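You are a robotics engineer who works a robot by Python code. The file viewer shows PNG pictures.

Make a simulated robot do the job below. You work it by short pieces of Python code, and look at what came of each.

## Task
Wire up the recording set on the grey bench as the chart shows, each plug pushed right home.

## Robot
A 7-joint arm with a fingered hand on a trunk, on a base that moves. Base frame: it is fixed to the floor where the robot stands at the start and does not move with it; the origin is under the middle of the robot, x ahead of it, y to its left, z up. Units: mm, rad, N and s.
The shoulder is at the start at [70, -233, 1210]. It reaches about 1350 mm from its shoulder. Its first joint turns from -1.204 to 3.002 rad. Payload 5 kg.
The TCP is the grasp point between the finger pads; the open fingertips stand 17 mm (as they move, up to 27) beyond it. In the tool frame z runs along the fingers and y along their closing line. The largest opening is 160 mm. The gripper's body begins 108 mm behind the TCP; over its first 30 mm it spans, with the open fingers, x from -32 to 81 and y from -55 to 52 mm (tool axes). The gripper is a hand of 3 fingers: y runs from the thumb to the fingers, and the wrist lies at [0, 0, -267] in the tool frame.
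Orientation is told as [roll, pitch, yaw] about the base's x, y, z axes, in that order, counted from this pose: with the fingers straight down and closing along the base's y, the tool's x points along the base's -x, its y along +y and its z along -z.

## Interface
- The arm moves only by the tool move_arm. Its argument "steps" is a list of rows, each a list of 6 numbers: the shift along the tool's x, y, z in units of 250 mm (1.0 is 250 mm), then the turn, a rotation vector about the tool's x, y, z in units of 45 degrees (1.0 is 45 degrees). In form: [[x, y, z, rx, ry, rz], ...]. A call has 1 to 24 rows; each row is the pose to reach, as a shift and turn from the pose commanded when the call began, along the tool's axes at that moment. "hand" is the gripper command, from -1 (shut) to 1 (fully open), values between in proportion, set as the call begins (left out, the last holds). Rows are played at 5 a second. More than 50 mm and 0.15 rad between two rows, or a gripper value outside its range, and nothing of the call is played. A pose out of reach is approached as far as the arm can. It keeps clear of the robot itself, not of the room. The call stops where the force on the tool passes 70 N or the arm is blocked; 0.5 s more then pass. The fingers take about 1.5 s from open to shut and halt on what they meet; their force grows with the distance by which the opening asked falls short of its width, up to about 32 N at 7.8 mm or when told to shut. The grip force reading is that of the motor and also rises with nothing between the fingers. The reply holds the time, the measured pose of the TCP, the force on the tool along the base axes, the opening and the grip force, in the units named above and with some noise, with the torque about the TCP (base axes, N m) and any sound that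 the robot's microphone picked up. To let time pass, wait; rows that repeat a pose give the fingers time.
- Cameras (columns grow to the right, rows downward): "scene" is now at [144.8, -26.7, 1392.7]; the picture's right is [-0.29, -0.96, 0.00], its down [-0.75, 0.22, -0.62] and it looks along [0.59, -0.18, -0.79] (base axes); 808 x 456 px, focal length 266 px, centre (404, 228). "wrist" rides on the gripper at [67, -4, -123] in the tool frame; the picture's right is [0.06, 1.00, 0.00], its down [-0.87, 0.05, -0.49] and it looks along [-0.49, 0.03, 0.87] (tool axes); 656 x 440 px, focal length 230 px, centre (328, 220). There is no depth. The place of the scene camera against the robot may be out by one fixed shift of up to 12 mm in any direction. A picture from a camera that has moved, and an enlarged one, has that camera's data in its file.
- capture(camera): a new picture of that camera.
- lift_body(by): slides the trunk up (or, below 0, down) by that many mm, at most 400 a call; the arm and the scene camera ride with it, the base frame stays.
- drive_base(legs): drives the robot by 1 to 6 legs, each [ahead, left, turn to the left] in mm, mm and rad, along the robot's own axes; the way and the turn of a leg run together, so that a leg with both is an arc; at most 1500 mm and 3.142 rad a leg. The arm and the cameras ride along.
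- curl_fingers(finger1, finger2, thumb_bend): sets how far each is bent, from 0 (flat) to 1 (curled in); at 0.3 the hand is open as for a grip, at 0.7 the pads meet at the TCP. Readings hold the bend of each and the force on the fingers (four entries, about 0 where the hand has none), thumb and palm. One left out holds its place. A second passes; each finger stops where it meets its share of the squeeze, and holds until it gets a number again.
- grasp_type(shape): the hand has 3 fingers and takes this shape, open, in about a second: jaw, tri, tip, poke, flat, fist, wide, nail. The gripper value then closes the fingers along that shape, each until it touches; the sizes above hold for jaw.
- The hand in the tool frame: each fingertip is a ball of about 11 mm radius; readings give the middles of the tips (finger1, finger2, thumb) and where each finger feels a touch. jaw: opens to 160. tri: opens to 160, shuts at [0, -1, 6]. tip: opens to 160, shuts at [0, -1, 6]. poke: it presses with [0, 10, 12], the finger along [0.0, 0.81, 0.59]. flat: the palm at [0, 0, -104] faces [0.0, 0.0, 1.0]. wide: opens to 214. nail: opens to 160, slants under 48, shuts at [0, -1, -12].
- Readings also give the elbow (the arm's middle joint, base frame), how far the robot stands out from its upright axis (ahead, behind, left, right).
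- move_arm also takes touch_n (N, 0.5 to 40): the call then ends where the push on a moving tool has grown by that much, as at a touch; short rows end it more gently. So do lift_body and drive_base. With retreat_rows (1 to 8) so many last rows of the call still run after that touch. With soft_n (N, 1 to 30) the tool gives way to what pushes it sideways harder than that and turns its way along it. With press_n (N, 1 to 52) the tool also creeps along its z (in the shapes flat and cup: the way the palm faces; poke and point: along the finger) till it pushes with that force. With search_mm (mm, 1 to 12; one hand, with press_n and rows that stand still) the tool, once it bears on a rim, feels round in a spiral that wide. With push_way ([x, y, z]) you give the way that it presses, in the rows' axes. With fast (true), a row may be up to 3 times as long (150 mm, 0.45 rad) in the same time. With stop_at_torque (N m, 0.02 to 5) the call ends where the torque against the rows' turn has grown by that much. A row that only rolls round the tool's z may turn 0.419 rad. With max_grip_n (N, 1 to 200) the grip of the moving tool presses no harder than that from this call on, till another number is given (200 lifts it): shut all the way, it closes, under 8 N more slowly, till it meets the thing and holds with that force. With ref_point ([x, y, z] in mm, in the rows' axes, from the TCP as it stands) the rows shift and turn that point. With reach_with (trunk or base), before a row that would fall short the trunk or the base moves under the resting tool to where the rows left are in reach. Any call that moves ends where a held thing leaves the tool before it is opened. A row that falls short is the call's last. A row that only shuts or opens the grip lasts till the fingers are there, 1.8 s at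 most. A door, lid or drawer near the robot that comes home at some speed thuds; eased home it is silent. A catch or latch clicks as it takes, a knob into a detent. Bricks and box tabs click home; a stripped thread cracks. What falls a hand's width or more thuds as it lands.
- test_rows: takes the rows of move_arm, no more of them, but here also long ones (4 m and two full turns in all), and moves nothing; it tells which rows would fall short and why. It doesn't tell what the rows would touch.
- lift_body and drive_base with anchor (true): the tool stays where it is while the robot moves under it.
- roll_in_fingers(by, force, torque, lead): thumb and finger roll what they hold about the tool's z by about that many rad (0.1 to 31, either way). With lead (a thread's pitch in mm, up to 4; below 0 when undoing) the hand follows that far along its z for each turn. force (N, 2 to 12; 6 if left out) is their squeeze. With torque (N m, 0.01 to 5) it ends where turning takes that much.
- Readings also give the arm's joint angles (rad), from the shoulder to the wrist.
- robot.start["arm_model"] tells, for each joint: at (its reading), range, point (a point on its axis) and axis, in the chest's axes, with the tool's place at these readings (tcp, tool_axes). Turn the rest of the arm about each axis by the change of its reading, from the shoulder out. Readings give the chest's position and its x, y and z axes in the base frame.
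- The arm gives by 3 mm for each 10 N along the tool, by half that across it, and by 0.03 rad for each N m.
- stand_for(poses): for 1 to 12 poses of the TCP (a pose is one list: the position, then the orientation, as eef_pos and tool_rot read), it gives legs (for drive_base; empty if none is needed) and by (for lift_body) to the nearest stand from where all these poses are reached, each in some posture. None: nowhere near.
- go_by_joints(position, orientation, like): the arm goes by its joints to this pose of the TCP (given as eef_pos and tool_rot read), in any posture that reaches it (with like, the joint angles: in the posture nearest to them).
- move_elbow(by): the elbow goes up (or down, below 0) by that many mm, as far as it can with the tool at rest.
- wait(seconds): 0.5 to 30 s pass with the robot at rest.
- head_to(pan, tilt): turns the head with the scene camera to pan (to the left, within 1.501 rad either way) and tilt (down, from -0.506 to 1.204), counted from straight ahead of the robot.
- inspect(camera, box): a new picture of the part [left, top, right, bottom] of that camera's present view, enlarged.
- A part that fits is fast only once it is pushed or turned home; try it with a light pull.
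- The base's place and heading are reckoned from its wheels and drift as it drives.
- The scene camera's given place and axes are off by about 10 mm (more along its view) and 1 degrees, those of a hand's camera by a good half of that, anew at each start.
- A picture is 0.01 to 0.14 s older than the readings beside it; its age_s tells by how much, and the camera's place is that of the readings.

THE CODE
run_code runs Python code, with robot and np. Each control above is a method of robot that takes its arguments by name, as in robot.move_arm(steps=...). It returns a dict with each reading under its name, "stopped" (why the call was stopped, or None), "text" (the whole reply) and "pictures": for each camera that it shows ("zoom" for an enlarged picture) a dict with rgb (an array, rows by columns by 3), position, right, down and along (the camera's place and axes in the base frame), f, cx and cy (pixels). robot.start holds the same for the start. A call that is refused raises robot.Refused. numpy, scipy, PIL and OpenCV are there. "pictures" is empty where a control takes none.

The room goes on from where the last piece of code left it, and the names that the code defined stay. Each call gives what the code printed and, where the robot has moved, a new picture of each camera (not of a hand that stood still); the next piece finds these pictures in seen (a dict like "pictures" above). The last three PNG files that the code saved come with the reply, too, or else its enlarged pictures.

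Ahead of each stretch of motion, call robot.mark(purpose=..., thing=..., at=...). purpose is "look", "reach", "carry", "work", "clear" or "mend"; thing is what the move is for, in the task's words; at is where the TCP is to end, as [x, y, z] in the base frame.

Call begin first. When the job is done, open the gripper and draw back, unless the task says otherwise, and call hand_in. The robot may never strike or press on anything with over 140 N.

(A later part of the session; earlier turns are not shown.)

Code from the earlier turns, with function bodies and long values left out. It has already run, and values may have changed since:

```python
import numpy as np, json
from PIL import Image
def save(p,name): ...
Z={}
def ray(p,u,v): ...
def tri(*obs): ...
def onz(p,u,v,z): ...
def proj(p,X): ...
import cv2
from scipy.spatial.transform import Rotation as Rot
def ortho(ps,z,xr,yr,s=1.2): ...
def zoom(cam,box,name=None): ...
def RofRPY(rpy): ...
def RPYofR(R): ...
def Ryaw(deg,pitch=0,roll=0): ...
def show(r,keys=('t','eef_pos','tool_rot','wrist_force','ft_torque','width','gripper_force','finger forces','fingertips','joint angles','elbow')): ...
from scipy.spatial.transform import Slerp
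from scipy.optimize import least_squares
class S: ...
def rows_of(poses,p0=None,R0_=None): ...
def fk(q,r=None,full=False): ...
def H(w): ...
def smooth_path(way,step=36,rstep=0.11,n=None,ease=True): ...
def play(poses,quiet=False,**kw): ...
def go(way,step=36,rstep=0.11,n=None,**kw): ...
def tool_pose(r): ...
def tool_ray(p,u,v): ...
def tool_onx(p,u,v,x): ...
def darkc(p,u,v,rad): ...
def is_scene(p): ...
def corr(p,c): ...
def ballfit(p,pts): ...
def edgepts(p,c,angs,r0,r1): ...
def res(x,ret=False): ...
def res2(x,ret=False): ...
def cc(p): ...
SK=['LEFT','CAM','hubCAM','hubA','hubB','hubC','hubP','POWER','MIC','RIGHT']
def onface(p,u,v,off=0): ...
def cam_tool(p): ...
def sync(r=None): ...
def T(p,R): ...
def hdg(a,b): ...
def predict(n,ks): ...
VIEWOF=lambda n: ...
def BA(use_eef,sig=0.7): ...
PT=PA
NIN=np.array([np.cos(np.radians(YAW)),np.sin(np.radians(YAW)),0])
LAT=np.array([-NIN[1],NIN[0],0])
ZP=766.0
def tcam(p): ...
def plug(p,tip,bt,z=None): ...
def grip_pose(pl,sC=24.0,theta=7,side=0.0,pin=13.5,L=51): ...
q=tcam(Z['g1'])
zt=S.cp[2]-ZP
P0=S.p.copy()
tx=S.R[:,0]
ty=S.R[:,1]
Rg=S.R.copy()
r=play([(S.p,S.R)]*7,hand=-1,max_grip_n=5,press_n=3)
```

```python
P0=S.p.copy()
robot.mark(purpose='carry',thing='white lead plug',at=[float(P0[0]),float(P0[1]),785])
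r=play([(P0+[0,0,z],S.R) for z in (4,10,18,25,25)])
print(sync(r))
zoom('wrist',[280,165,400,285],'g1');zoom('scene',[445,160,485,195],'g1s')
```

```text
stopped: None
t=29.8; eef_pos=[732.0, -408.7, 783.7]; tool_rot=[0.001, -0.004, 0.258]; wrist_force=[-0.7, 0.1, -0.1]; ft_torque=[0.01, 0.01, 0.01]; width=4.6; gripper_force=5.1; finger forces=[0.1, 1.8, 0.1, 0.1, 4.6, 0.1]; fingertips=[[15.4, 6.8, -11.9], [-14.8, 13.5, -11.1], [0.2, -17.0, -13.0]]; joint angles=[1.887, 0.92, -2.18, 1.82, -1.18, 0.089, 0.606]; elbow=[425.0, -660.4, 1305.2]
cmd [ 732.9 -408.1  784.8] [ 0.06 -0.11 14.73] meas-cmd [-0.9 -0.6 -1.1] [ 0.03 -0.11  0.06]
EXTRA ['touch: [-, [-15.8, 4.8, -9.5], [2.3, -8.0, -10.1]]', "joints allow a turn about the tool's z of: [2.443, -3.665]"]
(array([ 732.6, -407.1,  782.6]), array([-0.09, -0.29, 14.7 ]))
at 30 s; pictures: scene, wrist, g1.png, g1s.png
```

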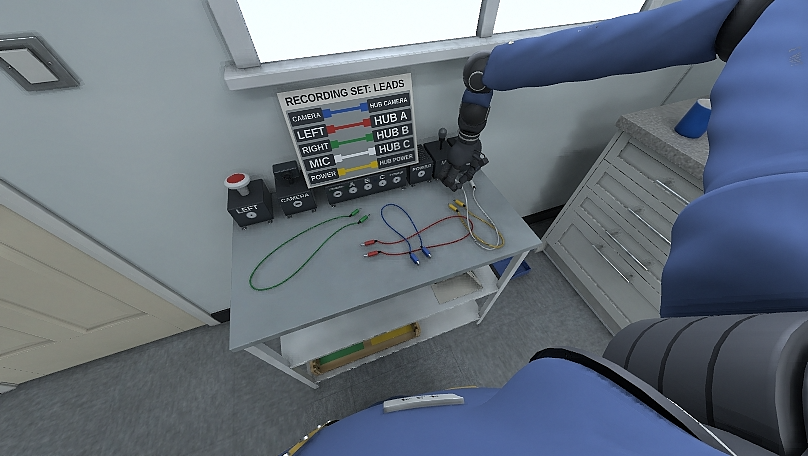

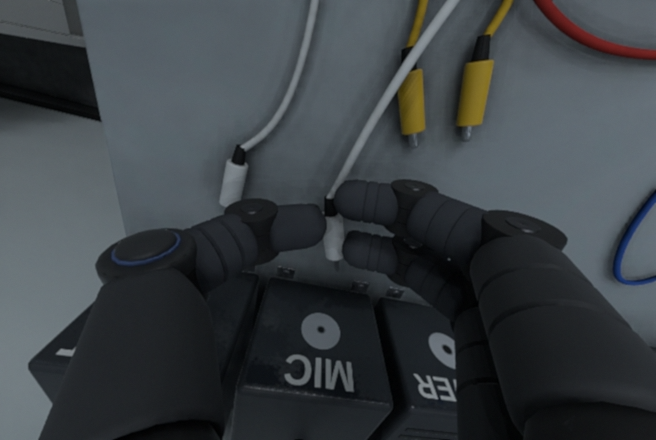

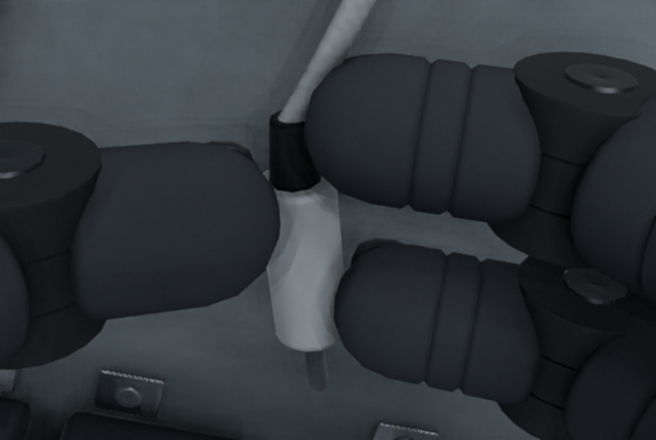

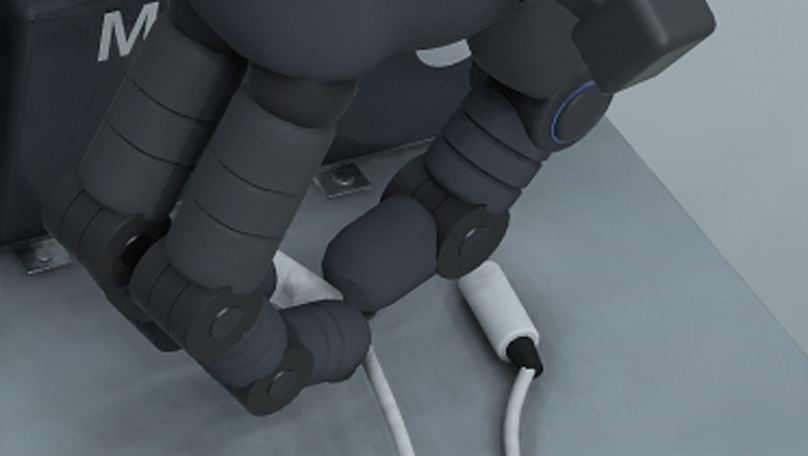

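```python
P0=S.p.copy()
robot.mark(purpose='carry',thing='white lead plug',at=[735,-165,797])
r=go([([728,-385,805],Ryaw(12)),([722,-330,812],Ryaw(9))],step=16,hand=-1,max_grip_n=16)
print(sync(r))
zoom('wrist',[280,165,400,285],'g1');zoom('scene',[425,155,470,195],'g1s')
```

```text
stopped: None
t=31.9; eef_pos=[720.8, -329.9, 809.8]; tool_rot=[-0.001, -0.003, 0.164]; wrist_force=[0.2, 1.8, -1.4]; ft_torque=[-0.01, -0.08, -0.06]; width=1.3; gripper_force=15.9; finger forces=[2.7, 6.2, 0.0, 0.0, 14.4, 0.0]; fingertips=[[15.4, 6.6, -10.6], [-14.8, 12.5, -11.2], [-0.3, -14.5, -13.2]]; joint angles=[1.892, 0.843, -2.121, 1.902, -1.213, 0.093, 0.855]; elbow=[454.3, -631.4, 1316.5]
cmd [ 722. -330.  812.] [0. 0. 9.] meas-cmd [-1.2  0.1 -2.2] [-0.03 -0.18  0.4 ]
EXTRA ['touch: [[14.1, -1.2, -8.7], [-18.6, 5.1, -4.4], [0.8, -7.3, -5.4]]', "joints allow a turn about the tool's z of: [2.094, -3.84]"]
(array([ 720.9, -329.7,  808.9]), array([ 0.03, -0.35,  9.44]))
at 32 s; pictures: scene, wrist, g1.png, g1s.png
```

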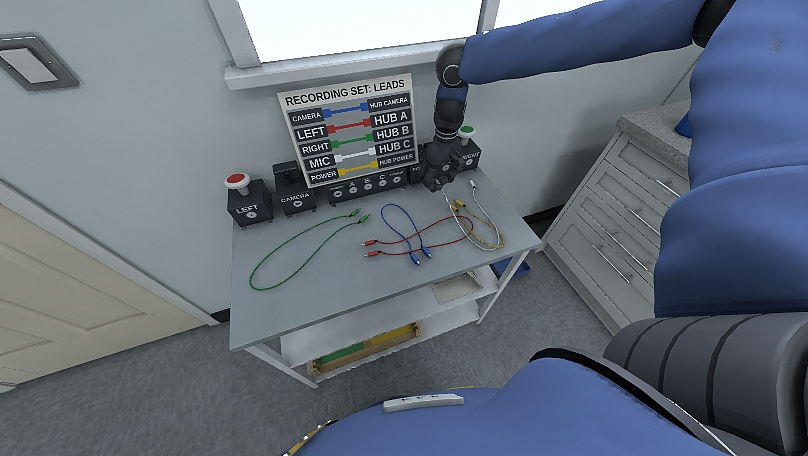

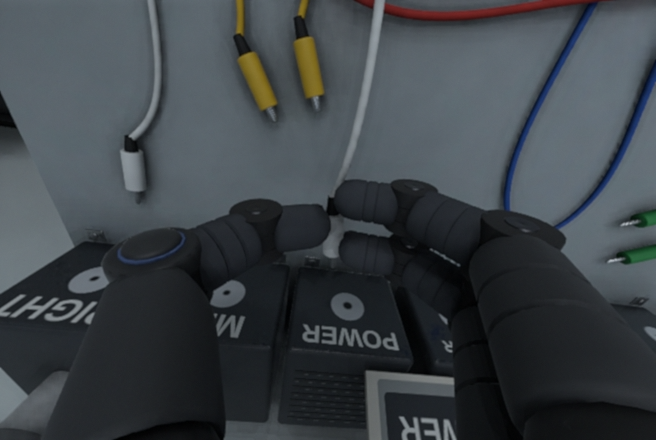

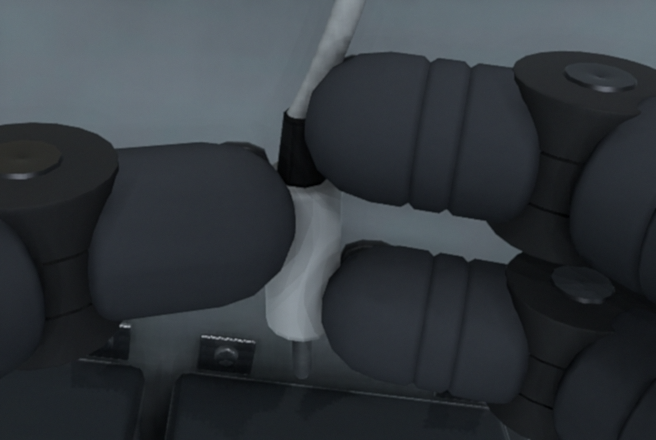

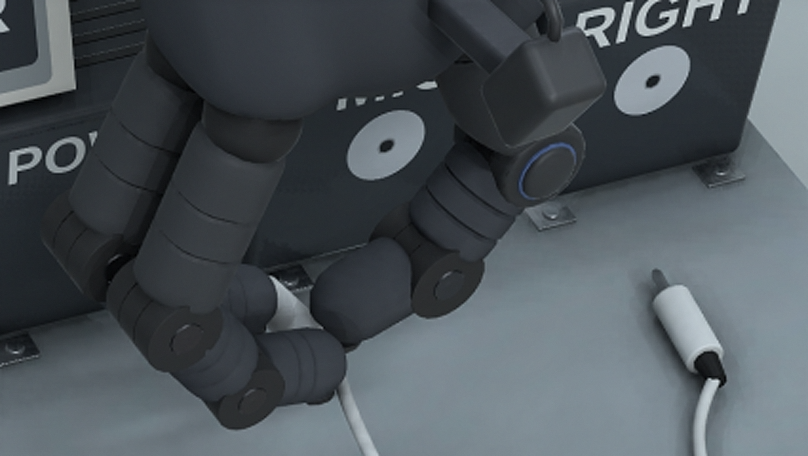

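```python
JACK=dict(pin=14.0,pr=1.75,L=28.0,r=6.0,bl=10.0,br0=3.6,br1=2.6,bev=0.9)
def pframe(x):
    # x: shoulder centre (3), theta (tip toward the thumb), phi (tip down), [roll]
    th,ph=x[3],x[4];u=np.array([-np.cos(th)*np.cos(ph),-np.sin(th)*np.cos(ph),np.sin(ph)])
    n=np.array([-np.sin(th),np.cos(th),0]);w=np.cross(u,n)
    if len(x)>5: n,w=n*np.cos(x[5])+w*np.sin(x[5]),w*np.cos(x[5])-n*np.sin(x[5])
    return np.array(x[:3]),u,n,w
def projN(q,X):
    r=X-q['position'];z=r@q['along'];return np.stack([q['cx']+q['f']*(r@q['right'])/z,q['cy']+q['f']*(r@q['down'])/z],-1)
AN=np.linspace(0,2*np.pi,48,endpoint=False)
def parts(x,M):
    c,u,n,w=pframe(x);ring=lambda s,r:c+s*u+r*(np.outer(np.cos(AN),n)+np.outer(np.sin(AN),w))
    b=M['bev']
    if 'hw' in M:
        def rect(s,hw,hh,rr):
            return c+s*u+np.outer(np.sign(np.cos(AN+1e-3))*(hw-rr)+rr*np.cos(AN+1e-3),n)+np.outer(np.sign(np.sin(AN+1e-3))*(hh-rr)+rr*np.sin(AN+1e-3),w)
        body=np.vstack([rect(0,M['hw']-b,M['hh']-b,.5),rect(-b,M['hw'],M['hh'],b+.5),rect(-M['L']+b,M['hw'],M['hh'],b+.5),rect(-M['L'],M['hw']-b,M['hh']-b,.5)])
        pin=np.vstack([rect(0,M['pw'],M['ph'],.3),rect(M['pin']-2,M['pw'],M['ph'],.3),rect(M['pin'],M['pw']-1,M['ph']-1.2,.3)])
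    else:
        body=np.vstack([ring(0,M['r']-b),ring(-.3*b,M['r']-.3*b),ring(-b,M['r']),ring(-M['L']+b,M['r']),ring(-M['L']+.3*b,M['r']-.3*b),ring(-M['L'],M['r']-b)])
        pr=M['pr'];pin=np.vstack([ring(0,pr)]+[ring(M['pin']-pr+pr*np.sin(a),pr*np.cos(a)) for a in np.linspace(0,1.5,6)])
    boot=np.vstack([ring(-M['L'],M['br0']),ring(-M['L']-M['bl'],M['br1'])])
    return dict(body=body,pin=pin,boot=boot)
def hulls(q,x,M): return {k:cv2.convexHull(projN(q,v).astype(np.float32))[:,0] for k,v in parts(x,M).items()}
def sdist(h,pts): return np.array([-cv2.pointPolygonTest(h.reshape(-1,1,2),(float(a),float(b)),True) for a,b in pts])
def overlay(p,q,x,M,pts=None,name='o1.png',extra=None):
    im=np.clip(p['rgb'].astype(float)*1.5,0,255).astype(np.uint8)
    for k,h in hulls(q,x,M).items(): cv2.polylines(im,[np.round((h-.5)*16).astype(np.int32)],True,(255,255,0),1,cv2.LINE_AA,4)
    if pts:
        for k,P in pts.items():
            for a in P: cv2.circle(im,(int(a[0]),int(a[1])),1,(255,0,0),-1)
    for a in (extra or []): cv2.drawMarker(im,(int(a[0]),int(a[1])),(0,255,255),cv2.MARKER_CROSS,12,1)
    Image.fromarray(im).save(name)
def bright(p,name,g=1.8): Image.fromarray(np.clip(p['rgb'].astype(float)*g,0,255).astype(np.uint8)).save(name)
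zoom('wrist',[305,190,365,275],'h1');bright(Z['h1'],'h1.png')
zoom('wrist',[100,125,170,210],'h2');bright(Z['h2'],'h2.png')
print(Z['h1']['f'])
```

```text
1192.4
at 32 s; pictures: h1.png, h2.png
```

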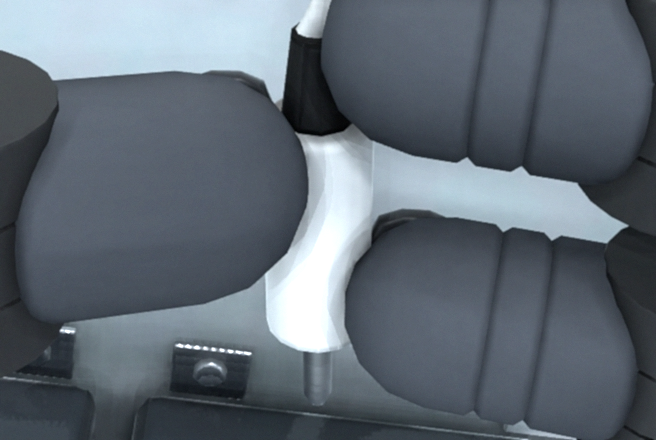

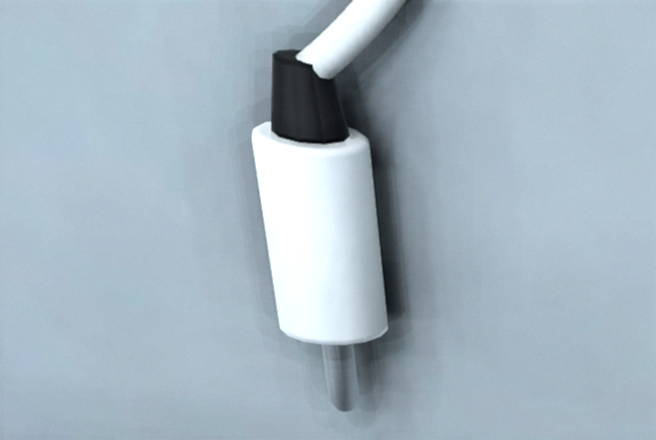

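```python
def fitplug(q,pts,x0,M,priors,free=(),sig=0.15):
    keys=list(free)
    def f(y):
        x=y[:len(x0)];M2=dict(M);M2.update(zip(keys,y[len(x0):]));hs=hulls(q,x,M2)
        d=np.linalg.norm(x[:3]-q['position'])/q['f']
        out=[sdist(hs[k],P)*d/sig for k,P in pts.items()]
        return np.concatenate(out+[np.array(priors(x,M2))])
    y0=np.r_[x0,[M[k] for k in keys]]
    sc=np.r_[[1,1,1],[0.03]*(len(x0)-3),[.5]*len(keys)]
    s=least_squares(lambda d:f(y0+(d-100)*sc),np.full(len(y0),100.),diff_step=3e-4,loss='soft_l1')
    y=y0+(s.x-100)*sc;M2=dict(M);M2.update(zip(keys,y[len(x0):]))
    return y[:len(x0)],M2,s.cost
q=tcam(Z['h2']);zt=S.cp[2]-765.7
pts=dict(body=[(253,140),(266,238),(279,328),(370,150),(379,240),(388,325),(335,345),(300,341),(370,340),(265,124),(358,131)],pin=[(325,370),(329,398),(355,360),(358,398),(345,411)],boot=[(273,60),(272,125),(288,50),(335,80),(348,128)])
c0=onz(q,333,325,zt)
x,M,c=fitplug(q,pts,np.r_[c0,0.3,0],JACK,lambda x,M:[(x[2]-zt)/.1,x[4]/.002],free=('pin','pr','L','r','bl','br0','br1'))
print(x.round(2),{k:round(v,2) for k,v in M.items()},c);overlay(Z['h2'],q,x,M,pts,'o2.png')
JACK=M
q=tcam(Z['h1'])
pts=dict(body=[(266,290),(268,320),(295,349),(316,352),(335,349),(373,160),(372,200),(277,100)],pin=[(304,370),(305,392),(331,370),(330,392),(317,405)],boot=[(290,40),(283,110),(296,27)])
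for z0,sg in ((-3.5,1),(-5.5,.1),(-1.5,.1)):
    x,_,c=fitplug(q,pts,np.r_[-24,-2,z0,0.05,0.0],JACK,lambda x,M:[(x[2]-17*np.sin(x[4])-z0)/sg])
    cc_,u,n,w=pframe(x);print(x[:3].round(1),np.degrees(x[3:]).round(1),'tip',(cc_+u*JACK['pin']).round(1),round(c,1))
    if sg==1: overlay(Z['h1'],q,x,JACK,pts);XP=x
```

```text
[  -8.8  -145.85   43.2     0.23   -0.  ] {'pin': np.float64(13.34), 'pr': np.float64(1.69), 'L': np.float64(28.41), 'r': np.float64(5.96), 'bl': np.float64(10.0), 'br0': np.float64(3.94), 'br1': np.float64(2.76), 'bev': 0.9} 4.36161265426779
[-24.1  -0.4  -3.2] [-3.8  3.8] tip [-37.4   0.4  -2.3] 3.1
[-23.4  -0.5  -4.1] [-3.8  4.7] tip [-36.7   0.4  -3. ] 2.8
[-25.8  -0.3  -1.2] [-3.8  1.1] tip [-39.2   0.6  -0.9] 8.5
at 32 s; pictures: o2.png, o1.png
```

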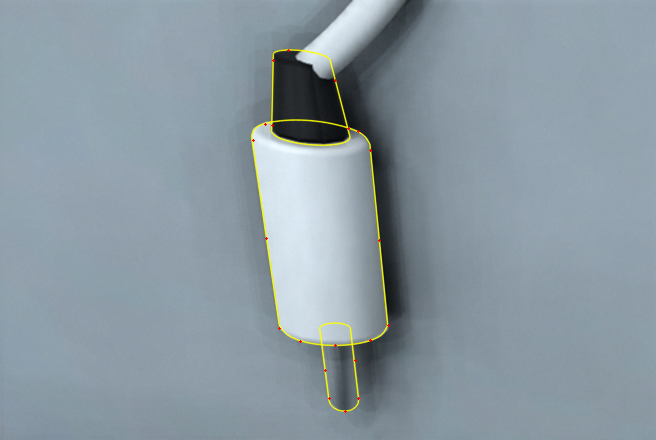

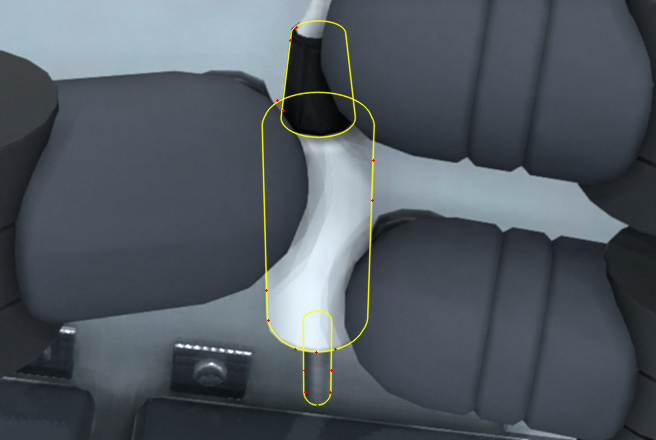

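```python
def align_R(x,roll=0,dyaw=0,dpitch=0):
    c,u,n,w=pframe(x)
    A=np.array([u,n,np.cross(u,n)]).T
    B=np.array([NIN,LAT,np.cross(NIN,LAT)]).T
    return Rot.from_rotvec(np.radians(dyaw)*np.array([0,0,1])).as_matrix()@Rot.from_rotvec(np.radians(dpitch)*LAT).as_matrix()@Rot.from_rotvec(np.radians(roll)*NIN).as_matrix()@B@A.T
def tip_of(x,M): c,u,n,w=pframe(x);return c+u*M['pin']
def pose_at(sock,x,M,gap,R): return np.array(sock)-NIN*gap-R@tip_of(x,M),R
Ri=align_R(XP);print(np.degrees(RPYofR(Ri)))
pp,_=pose_at(PT['hubC'],XP,JACK,10,Ri);print(pp)
robot.mark(purpose='carry',thing='white lead plug',at=[float(v) for v in pp])
r=go([T(pp-NIN*16+[0,-45,8],Ri),T(pp,Ri)],step=24)
print(sync(r))
zoom('wrist',[290,190,380,310],'h1');bright(Z['h1'],'h1.png',1.5)
c=proj(cc(r['pictures']['scene']),PT['hubC']);zoom('scene',[c[0]-22,c[1]-14,c[0]+22,c[1]+22],'h1s')
```

```text
[ 0.25478852 -3.81344119 -0.28935606]
[ 746.51528771 -162.27047958  797.61730564]
stopped: None
t=34.0; eef_pos=[745.7, -161.3, 798.6]; tool_rot=[0.0, -0.06, -0.008]; wrist_force=[0.0, -1.0, 0.8]; ft_torque=[0.01, -0.01, -0.02]; width=1.3; gripper_force=15.3; finger forces=[2.9, 6.2, 0.0, 0.0, 14.8, 0.0]; fingertips=[[15.4, 6.6, -10.6], [-14.8, 12.5, -11.2], [-0.3, -14.5, -13.2]]; joint angles=[1.815, 0.59, -2.037, 1.881, -1.182, 0.033, 1.271]; elbow=[543.9, -518.2, 1316.2]
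cmd [ 747.6 -162.6  800.7] [ 0.17 -3.47 -0.73] meas-cmd [-1.9  1.3 -2.1] [-0.17  0.04  0.26]
EXTRA ['touch: [[14.5, -1.4, -7.9], [-19.9, 4.9, -4.0], [1.5, -7.5, -5.9]]', "joints allow a turn about the tool's z of: [1.745, -4.363]"]
(array([ 744.9, -162.8,  797.9]), array([ 0.09, -3.48, -0.53]))
Traceback (most recent call last):
  File "code39", line 15, in <module>
    c=proj(cc(r['pictures']['scene']),PT['hubC']);zoom('scene',[c[0]-22,c[1]-14,c[0]+22,c[1]+22],'h1s')
              ~~~~~~~~~~~~~^^^^^^^^^
KeyError: 'scene'
at 34 s; pictures: scene, wrist, h1.png
```

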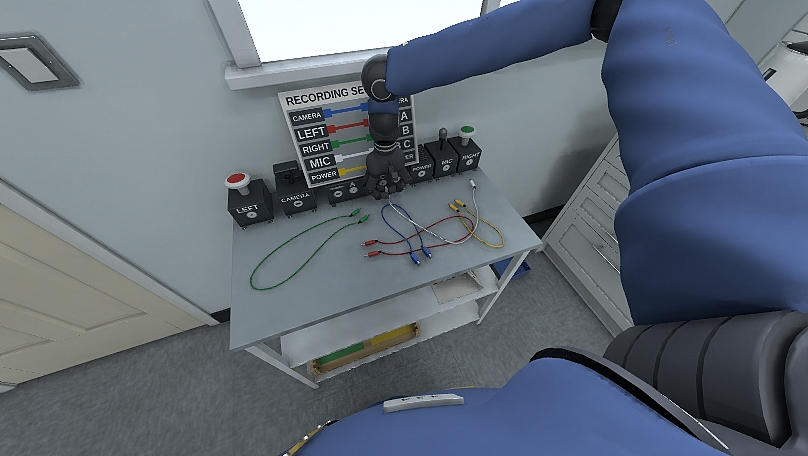

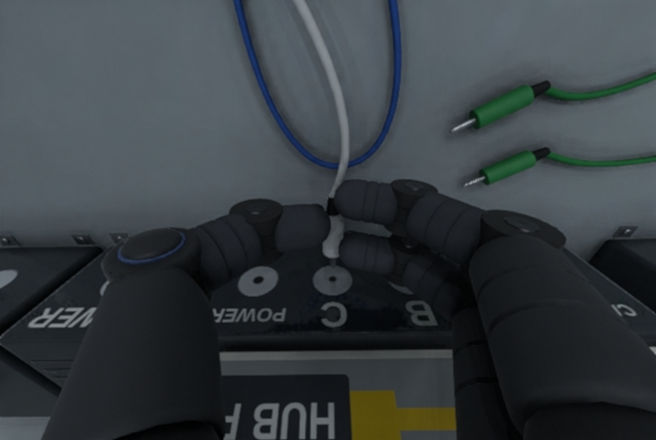

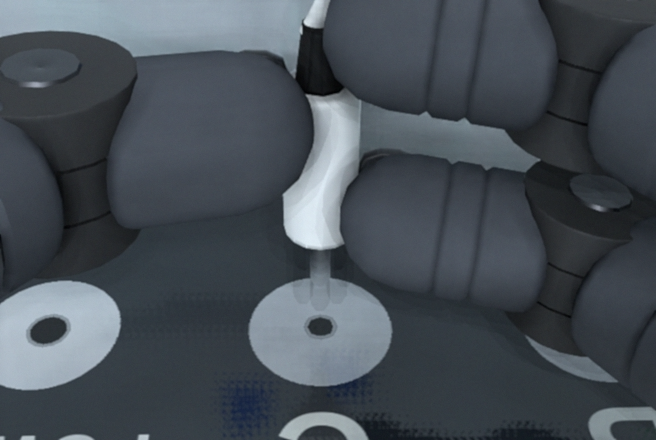

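```python
UP=np.array([0,0,1.])
RR=13.0
def ringfit(p,c0,R_=None,verbose=False):
    """centre of a socket's bright ring, in the frame of this picture's camera data"""
    R_=R_ or RR;q=cc(p);g=cv2.GaussianBlur(p['rgb'].astype(np.float32).mean(2),(0,0),0.8);c=np.array(c0,float)
    an=np.linspace(0,2*np.pi,90,endpoint=False);D=np.outer(np.cos(an),LAT)+np.outer(np.sin(an),UP)
    for win in (4.5,2.0,1.0):
        rr=np.arange(R_-win,R_+win,0.04);E=[];Wt=[]
        for d in D:
            uv=projN(q,c+np.outer(rr,d)).astype(np.float32)-.5
            if uv.min()<2 or uv[:,0].max()>g.shape[1]-3 or uv[:,1].max()>g.shape[0]-3: continue
            s=cv2.remap(g,uv[None,:,0],uv[None,:,1],cv2.INTER_LINEAR)[0];dd=s[:-10]-s[10:];i=np.argmax(dd)
            lo,hi=max(i-6,0),min(i+7,len(dd));w_=np.clip(dd[lo:hi]-0.6*dd[i],0,None)
            if w_.sum()<=0: continue
            ii=(w_*np.arange(lo,hi)).sum()/w_.sum()
            E.append(proj(q,c+d*(rr[0]+0.04*(ii+5))));Wt.append(dd[i])
        E=np.array(E);Wt=np.array(Wt);E=E[Wt>0.45*np.percentile(Wt,80)]
        Dr=np.array([ray(q,*e)[1] for e in E]);o=q['position']
        def f(y):
            t=((y-o)@NIN)/(Dr@NIN);return np.r_[np.linalg.norm(o+Dr*t[:,None]-y,axis=1)-R_,(y-c0)*0.01]
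        s=least_squares(f,c,loss='cauchy',f_scale=0.12 if win<3 else 0.4);c=s.x
    e=f(c)[:-3]
    if verbose: print('ring pts',len(E),'inliers',(abs(e)<.2).sum(),'rms',np.sqrt(np.mean(e[abs(e)<.2]**2)).round(3))
    return c
zoom('wrist',[225,215,425,320],'h3')
a=ringfit(Z['h3'],PT['hubC'],verbose=True);b=ringfit(Z['h3'],PT['hubP'],verbose=True);print(a.round(2),b.round(2),np.linalg.norm(a-b),(a-b)@NIN,(a-b)[2],PT['hubC'].round(1),np.linalg.norm(PT['hubC']-PT['hubP']))
print([np.linalg.norm(PT[SK[i]]-PT[SK[i+1]]).round(2) for i in range(9)])
print(ringfit(Z['h1'],PT['hubC'],verbose=True).round(2))
sc=cc(seen['scene']);c=proj(sc,PT['hubC']);zoom('scene',[c[0]-22,c[1]-14,c[0]+22,c[1]+22],'h1s');bright(Z['h1s'],'h1s.png',1.4)
```

```text
ring pts 86 inliers 86 rms 0.038
ring pts 90 inliers 90 rms 0.04
[ 792.48 -162.06  803.17] [ 795.48 -211.7   803.26] 49.733543834685044 0.06662086743774719 -0.0947055744059071 [ 793.6 -161.4  802.4] 50.09296886300485
[np.float64(134.99), np.float64(125.33), np.float64(50.29), np.float64(49.99), np.float64(50.12), np.float64(50.09), np.float64(90.22), np.float64(92.99), np.float64(93.04)]
ring pts 85 inliers 85 rms 0.04
[ 792.6  -162.    803.18]
at 38 s; pictures: h3.png, h1s.png
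```

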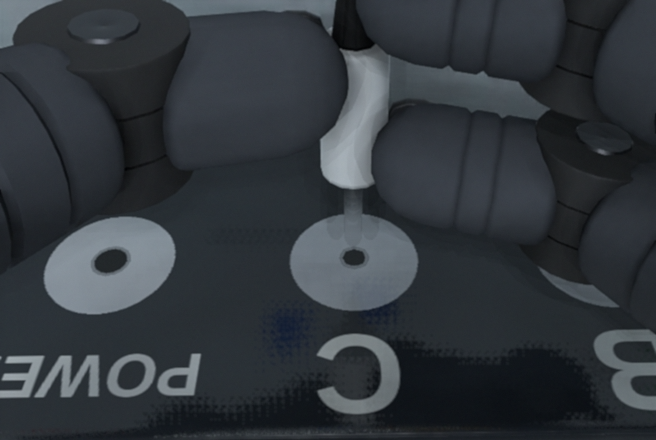

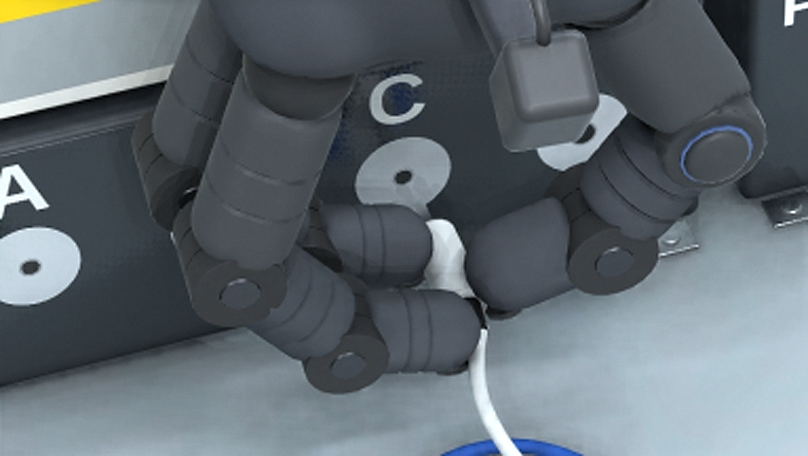

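```python
RR=13.07
sk=ringfit(Z['h3'],PT['hubC']);cp,cR=cam_tool(Z['h3'])
def scene_in_tool(ps,sock_cam,cp,cR,guess):
    """scene picture's camera in the tool frame, shifted so the socket matches"""
    q=cc(ps);ob=darkc(ps,*guess,0.0045*q['f']);o,d=ray(q,*ob);v=sock_cam-o;q['position']=q['position']+(v-d*(v@d))
    t=dict(q);t['position']=cR.T@(q['position']-cp)
    for k in ('right','down','along'): t[k]=cR.T@q[k]
    return t
c=proj(sc,PT['hubC']);zoom('scene',[c[0]-7,c[1]-5,c[0]+12,c[1]+14],'h1s')
qs=scene_in_tool(Z['h1s'],sk,cp,cR,proj(cc(Z['h1s']),PT['hubC']))
overlay(Z['h1s'],qs,XP,JACK,name='o2.png');overlay(Z['h1'],tcam(Z['h1']),XP,JACK);bright(Z['h1s'],'h1s.png',1.4)
tipw=cp+cR@tip_of(XP,JACK);d=sk-tipw;print('socket - tip: in, left, up',d@NIN,d@LAT,d[2])
```

```text
socket - tip: in, left, up 10.90374250091145 -0.04310349220238005 0.08026819452982181
at 42 s; pictures: o2.png, o1.png, h1s.png
```

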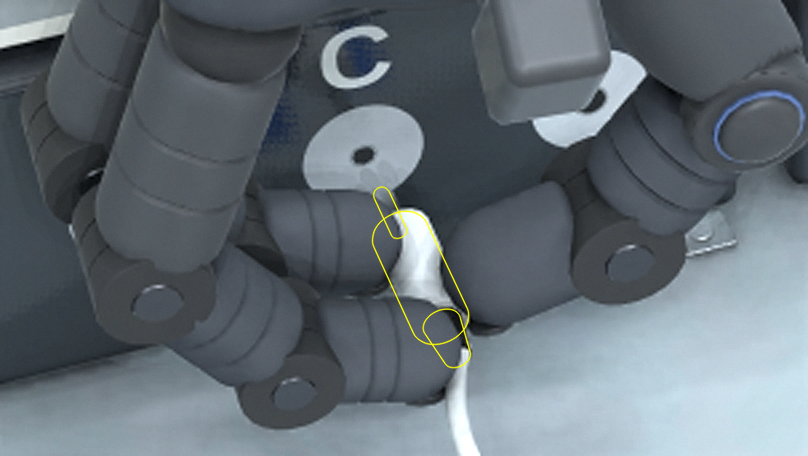

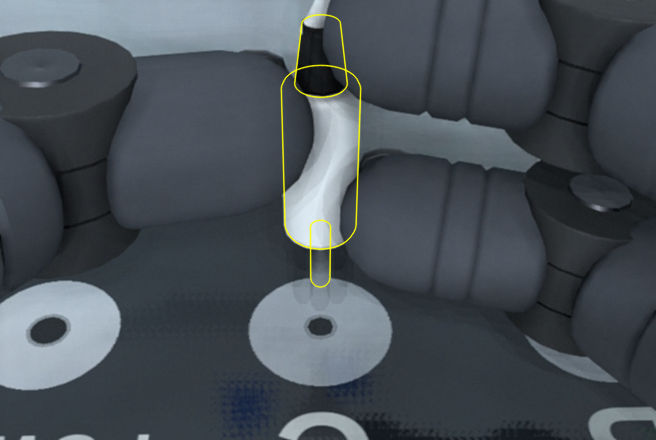

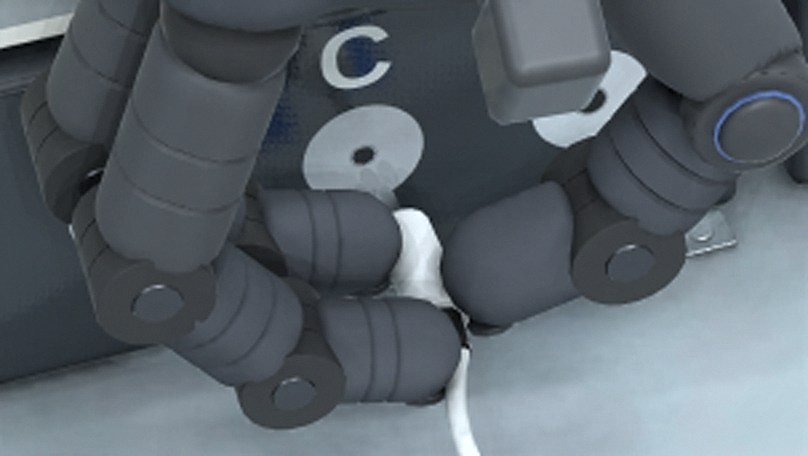

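```python
P0=S.p.copy();Rp=S.R.copy()
robot.mark(purpose='work',thing='white lead plug',at=[float(v) for v in P0+NIN*24.2])
r=play([(P0+NIN*s,Rp) for s in (3,6,8.5,10.5,12,13.5,15,16.5,18,19.5,21,22.5,24,25.5)],touch_n=8)
print(sync(r))
def look(sock,name='h1',box=[290,190,380,310],sceneview=True):
    zoom('wrist',box,name);bright(Z[name],name+'.png',1.5)
    if sceneview:
        sc=cc(robot.capture(camera='scene')['pictures']['scene']);c=proj(sc,PT[sock]);zoom('scene',[c[0]-9,c[1]-7,c[0]+12,c[1]+14],name+'s');bright(Z[name+'s'],name+'s.png',1.4)
look('hubC')
```

```text
stopped: stopped in row 13: the force on the tool changed by as much as was asked; the commanded pose now lies on the row's line, as far along as the tool got
t=45.2; eef_pos=[766.1, -161.3, 798.3]; tool_rot=[0.002, -0.061, -0.007]; wrist_force=[-2.0, 0.6, -1.3]; ft_torque=[-0.01, 0.0, 0.1]; width=0.6; gripper_force=16.0; finger forces=[2.3, 7.3, 0.1, 0.1, 16.2, 0.0]; fingertips=[[15.4, 6.6, -10.6], [-14.8, 12.5, -11.2], [-0.3, -14.5, -13.2]]; joint angles=[1.808, 0.576, -2.032, 1.827, -1.182, 0.045, 1.236]; elbow=[549.8, -510.9, 1312.2]
cmd [ 766.1 -161.3  798.3] [ 0.11 -3.5  -0.4 ] meas-cmd [0. 0. 0.] [0. 0. 0.]
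EXTRA ['touch: [[14.0, -1.2, -6.4], [-19.5, 4.3, -3.0], [2.0, -7.3, -5.2]]', "joints allow a turn about the tool's z of: [1.745, -4.363]", "stopped in row 13: the force on the tool changed by as much as was asked; the commanded pose now lies on the row's line, as far along as the tool got"]
(array([ 766.8, -161.8,  799.1]), array([ 0.09, -3.72, -0.48]))
at 45 s; pictures: scene, wrist, h1.png, h1s.png
```

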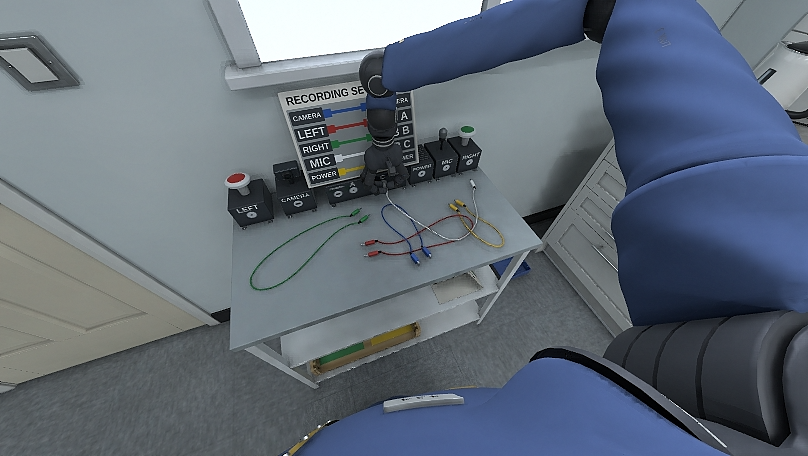

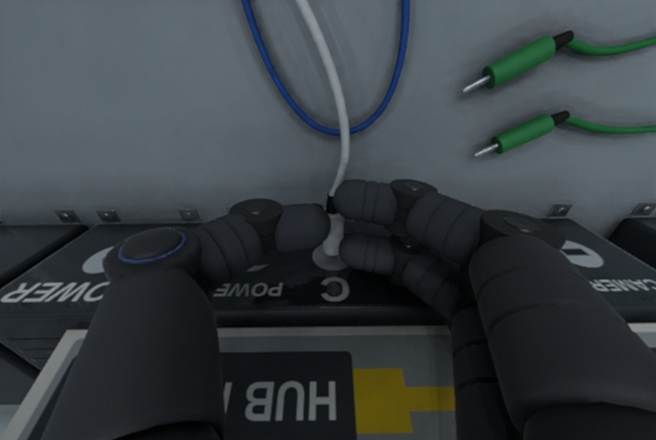

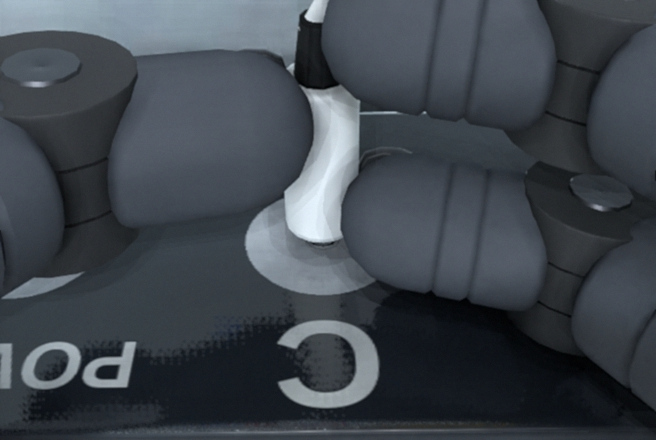

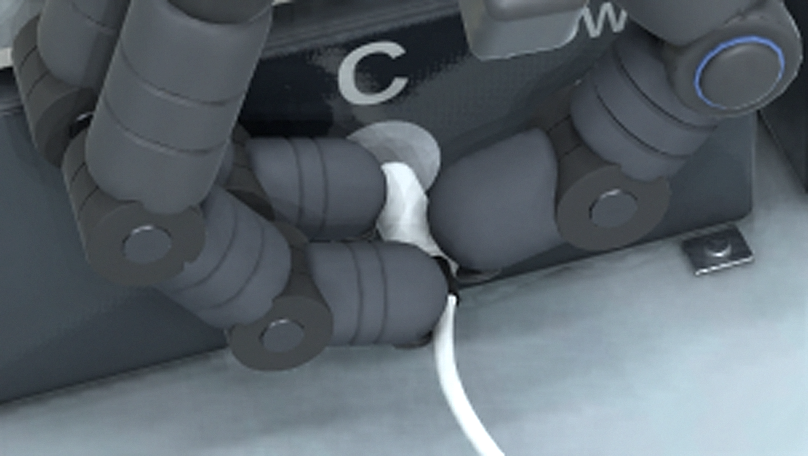

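```python
def seat(p,sock,pts,M,x0=None,rollfree=False):
    sk=ringfit(p,PT[sock],verbose=True);cp,cR=cam_tool(p);st=cR.T@(sk-cp);nt=cR.T@NIN;q=tcam(p)
    th=np.arctan2(-nt[1],-nt[0]);ph=np.arcsin(nt[2])
    def pri(x,M):
        c,u,n,w=pframe(x);t=((st-c)@nt)/(u@nt);e=c+u*t-st
        return list(e/0.25)+[(x[3]-th)/0.03,(x[4]-ph)/0.03]+([x[5]/0.1] if len(x)>5 else [])
    xi=np.r_[st-nt*2,th,ph]
    if 'hw' in M: xi=np.r_[xi,0]
    x,_,cst=fitplug(q,pts,xi,M,pri)
    print('socket in tool',st.round(1),'shoulder',x[:3].round(1),'angles',np.degrees(x[3:]).round(1),'axis',np.degrees([th,ph]).round(1),'GAP',round((st-x[:3])@nt,2),'cost',round(cst,1))
    overlay(p,q,x,M,pts);return x,st,nt
x,st,nt=seat(Z['h1'],'hubC',dict(body=[(320,242.5),(300,239),(336,240),(285.5,215),(358.5,120),(358,150)],boot=[(296,55),(299,25)]),JACK)
for t in r['fingertips']: print('tip to face',round((st-np.array(t))@nt,1))
```

```text
ring pts 48 inliers 47 rms 0.041
socket in tool [-27.5   0.1  -2.2] shoulder [-23.4  -0.4  -2.5] angles [-4.4  3.6] axis [-4.   3.7] GAP 4.06 cost 0.8
tip to face 42.8
tip to face 12.3
tip to face 28.8
at 45 s; pictures: o1.png
```

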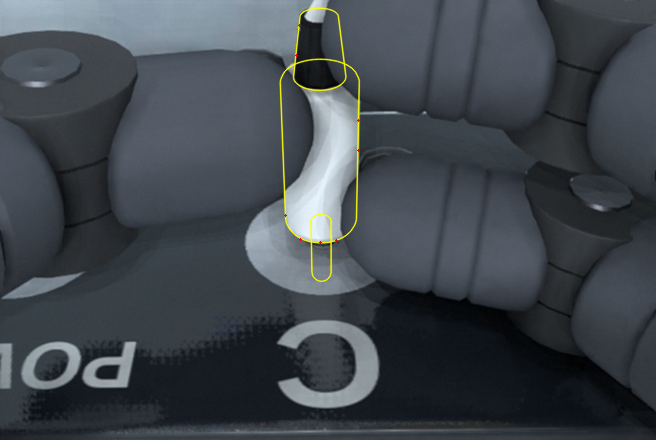

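```python
def rot_about(p,R,c,rv):
    Q=Rot.from_rotvec(rv).as_matrix();return c+Q@(p-c),Q@R
P0=S.p.copy();Rp=S.R.copy()
cpt=P0+Rp@(x[:3]+np.array([17,-1,-1]))
p1_,R1_=rot_about(P0,Rp,cpt,np.radians(7)*UP)
p1_=p1_-NIN*5.0-UP*5.5
robot.mark(purpose='work',thing='white lead plug',at=[float(v) for v in p1_])
sl=Slerp([0,1],Rot.from_matrix([Rp,R1_]))
r=play([(P0,Rp),(P0,Rp)]+[(P0+(p1_-P0)*s,sl(s).as_matrix()) for s in (.35,.75,1)],hand=H(18))
print(sync(r));look('hubC')
```

```text
stopped: None
t=47.2; eef_pos=[762.3, -162.5, 792.2]; tool_rot=[0.007, -0.062, 0.108]; wrist_force=[-0.9, 0.7, -0.6]; ft_torque=[0.04, 0.02, 0.06]; width=18.4; gripper_force=0.0; finger forces=[0.1, 0.1, 0.1, 0.0, 0.1, 0.1]; fingertips=[[14.9, 19.0, -11.8], [-14.3, 19.9, -10.9], [0.7, -21.5, -13.3]]; joint angles=[1.805, 0.585, -2.039, 1.84, -1.166, 0.042, 1.121]; elbow=[547.3, -517.2, 1309.6]
cmd [ 761.  -162.4  792.8] [ 0.11 -3.5   6.6 ] meas-cmd [ 1.3 -0.1 -0.6] [ 0.29 -0.03 -0.39]
EXTRA ["joints allow a turn about the tool's z of: [1.92, -4.189]"]
(array([ 762. , -161.9,  792.9]), array([ 0.37, -3.62,  6.26]))
at 47 s; pictures: scene, wrist, h1.png, h1s.png
```

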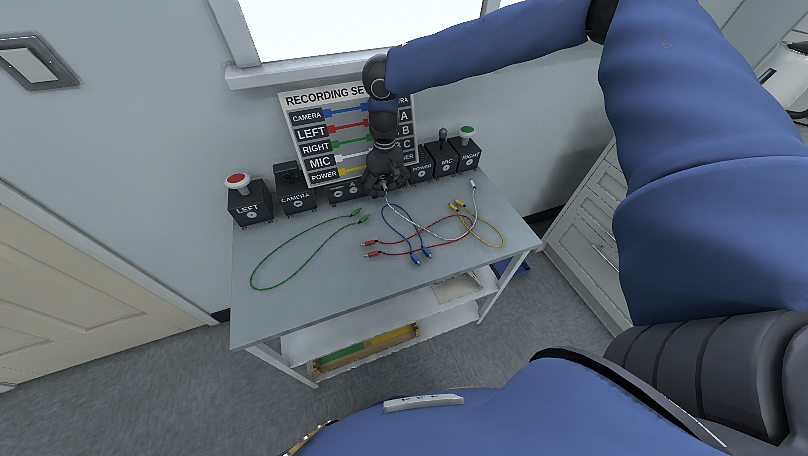

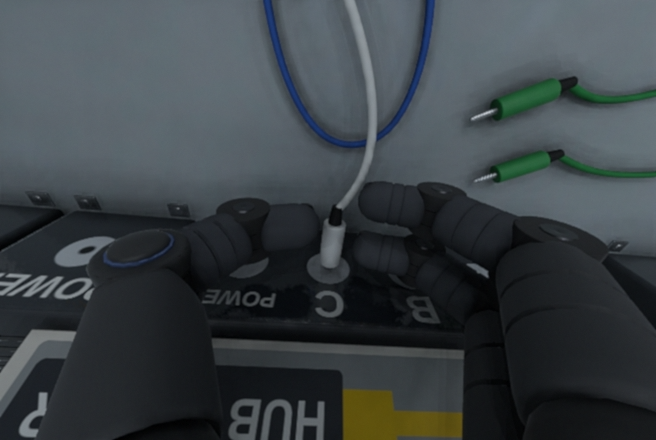

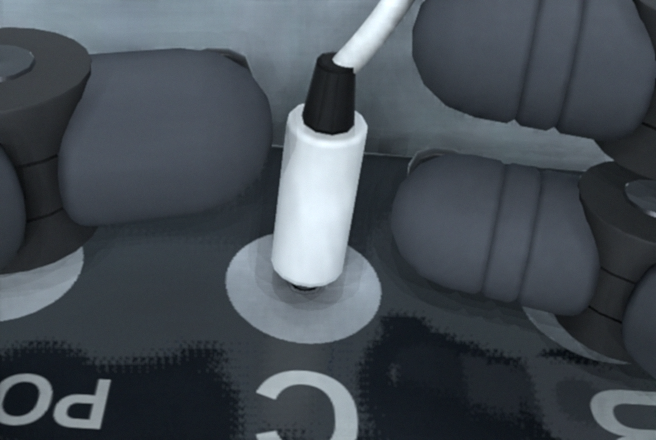

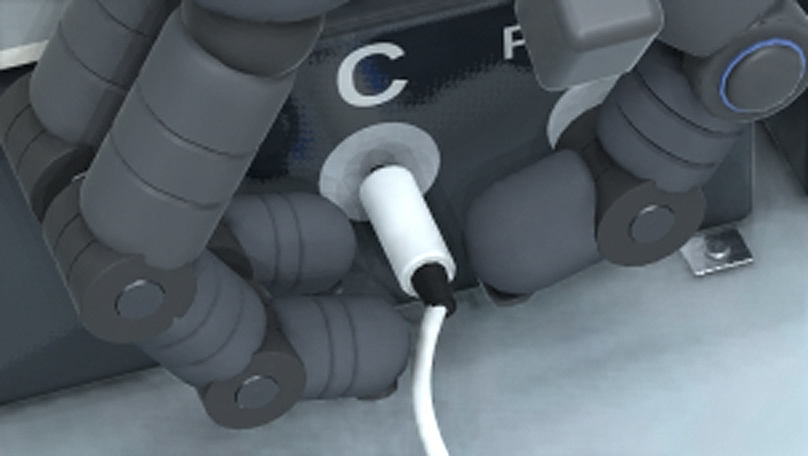

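```python
x,st,nt=seat(Z['h1'],'hubC',dict(body=[(305,288),(280,277),(335,281),(272,255),(280,180),(287,120),(367,130),(357,195),(346,260),(296,104),(361,115)],boot=[(304,105),(315,62),(328,53),(354,100)]),JACK)
for t in r['fingertips']: print('tip to face',round((st-np.array(t))@nt,1))
```

```text
ring pts 76 inliers 75 rms 0.046
socket in tool [-32.6  -2.8  -7.7] shoulder [-27.9  -2.4  -8.4] angles [2.4 2.8] axis [2.7 3.6] GAP 4.72 cost 7.1
tip to face 48.7
tip to face 19.5
tip to face 32.7
at 47 s; pictures: o1.png
```

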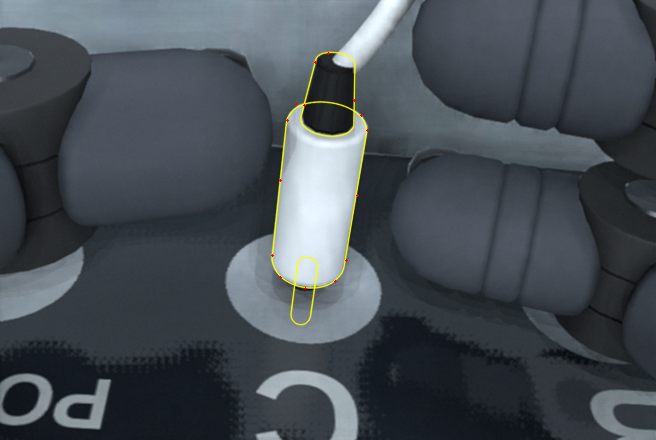

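```python
P0=S.p+NIN*1.3;Rp=S.R.copy()
robot.mark(purpose='work',thing='white lead plug',at=[float(v) for v in P0+NIN*5])
r=play([(P0,Rp)]*6,hand=-1,max_grip_n=20)
r=play([(P0+NIN*s,Rp) for s in (1,2,3,4,5,6,7,8,9,10)],touch_n=15)
print(sync(r));look('hubC')
```

```text
stopped: None
t=49.0; eef_pos=[762.3, -161.7, 792.6]; tool_rot=[0.004, -0.067, 0.115]; wrist_force=[-0.4, 1.9, -0.1]; ft_torque=[0.03, 0.02, 0.03]; width=2.3; gripper_force=20.0; finger forces=[2.4, 8.4, 0.0, 0.0, 15.3, 0.1]; fingertips=[[14.9, 8.2, -11.4], [-14.4, 11.3, -12.2], [0.1, -15.5, -14.3]]; joint angles=[1.805, 0.586, -2.04, 1.843, -1.162, 0.033, 1.117]; elbow=[546.9, -516.9, 1309.5]
cmd [ 762.3 -162.3  792.8] [ 0.11 -3.5   6.6 ] meas-cmd [ 0.   0.6 -0.2] [ 0.15 -0.33 -0.  ]
EXTRA ['mean force: [-1.27, 0.94, 0.25]', 'touch: [[11.0, 0.9, -9.1], [-14.3, 3.0, -10.2], [0.6, -7.9, -10.5]]', "joints allow a turn about the tool's z of: [1.92, -4.189]"]
stopped: stopped in row 10: the force on the tool changed by as much as was asked; the commanded pose now lies on the row's line, as far along as the tool got
t=51.8; eef_pos=[767.6, -161.9, 793.6]; tool_rot=[0.002, -0.07, 0.114]; wrist_force=[-5.8, -0.9, 1.2]; ft_torque=[-0.03, -0.07, -0.04]; width=1.6; gripper_force=20.1; finger forces=[4.3, 8.7, 0.0, 0.1, 18.2, 0.1]; fingertips=[[14.9, 8.2, -11.4], [-14.4, 11.3, -12.2], [0.1, -15.5, -14.3]]; joint angles=[1.801, 0.581, -2.037, 1.827, -1.166, 0.037, 1.11]; elbow=[550.8, -513.0, 1311.4]
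cmd [ 767.6 -161.9  793.6] [ 0.11 -4.01  6.53] meas-cmd [0. 0. 0.] [0. 0. 0.]
EXTRA ['touch: [[10.9, 0.5, -8.7], [-14.5, 2.9, -9.5], [-0.1, -7.1, -10.3]]', "joints allow a turn about the tool's z of: [1.92, -4.189]", 'heard: snap', "stopped in row 10: the force on the tool changed by as much as was asked; the commanded pose now lies on the row's line, as far along as the tool got"]
(array([ 767.4, -161.2,  791.7]), array([ 0.19, -3.92,  6.46]))
at 52 s; pictures: scene, wrist, h1.png, h1s.png
```

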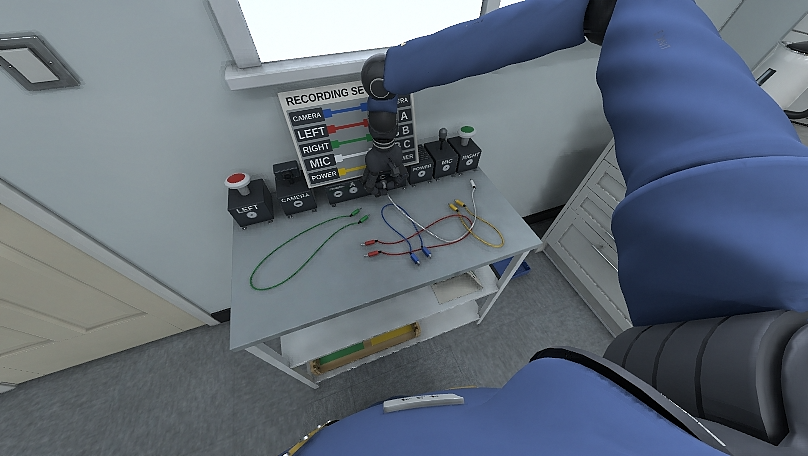

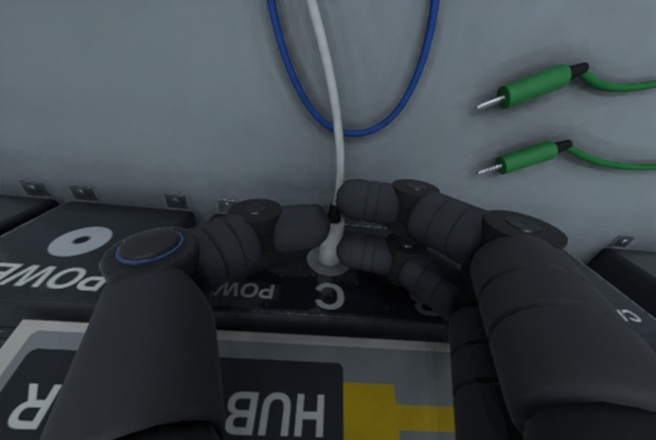

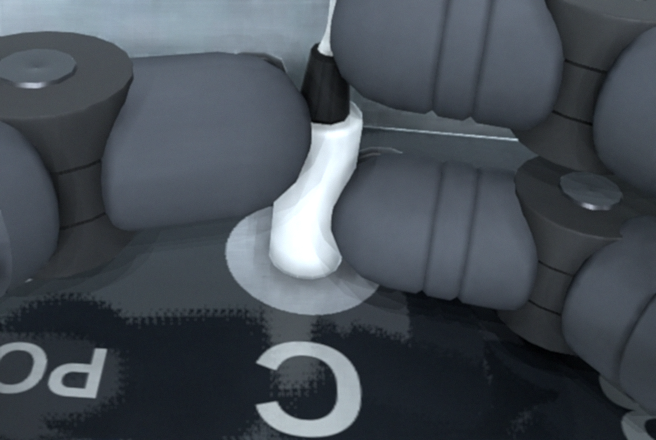

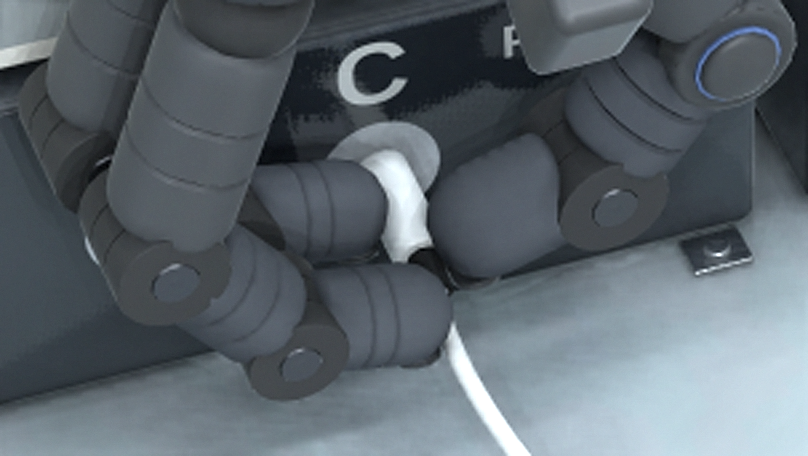

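```python
P0=S.p.copy();Rp=S.R.copy()
robot.mark(purpose='clear',thing='white lead plug',at=[float(v) for v in P0-NIN*8+UP*22])
r=play([(P0-NIN*.5,Rp),(P0-NIN*1,Rp),(P0-NIN*2+UP*2,Rp),(P0-NIN*5+UP*12,Rp),(P0-NIN*9+UP*24,Rp)],hand=H(22),max_grip_n=200)
print(sync(r));look('hubC',box=[280,170,380,300])
```

```text
stopped: None
t=54.8; eef_pos=[758.9, -163.2, 817.8]; tool_rot=[0.002, -0.07, 0.116]; wrist_force=[-0.8, -0.4, 0.3]; ft_torque=[-0.01, 0.01, 0.02]; width=23.0; gripper_force=0.0; finger forces=[0.0, 0.1, 0.1, 0.0, 0.0, 0.0]; fingertips=[[14.8, 22.4, -11.2], [-15.3, 22.2, -12.1], [-0.1, -23.1, -13.2]]; joint angles=[1.827, 0.597, -2.016, 1.861, -1.194, 0.052, 1.124]; elbow=[542.1, -520.5, 1321.2]
cmd [ 758.6 -162.5  817.6] [ 0.11 -4.01  6.53] meas-cmd [ 0.3 -0.7  0.2] [-0.    0.    0.11]
EXTRA ["joints allow a turn about the tool's z of: [1.92, -4.189]"]
(array([ 758.9, -162.9,  816.6]), array([ 0.43, -4.23,  6.54]))
at 55 s; pictures: scene, wrist, h1.png, h1s.png
```

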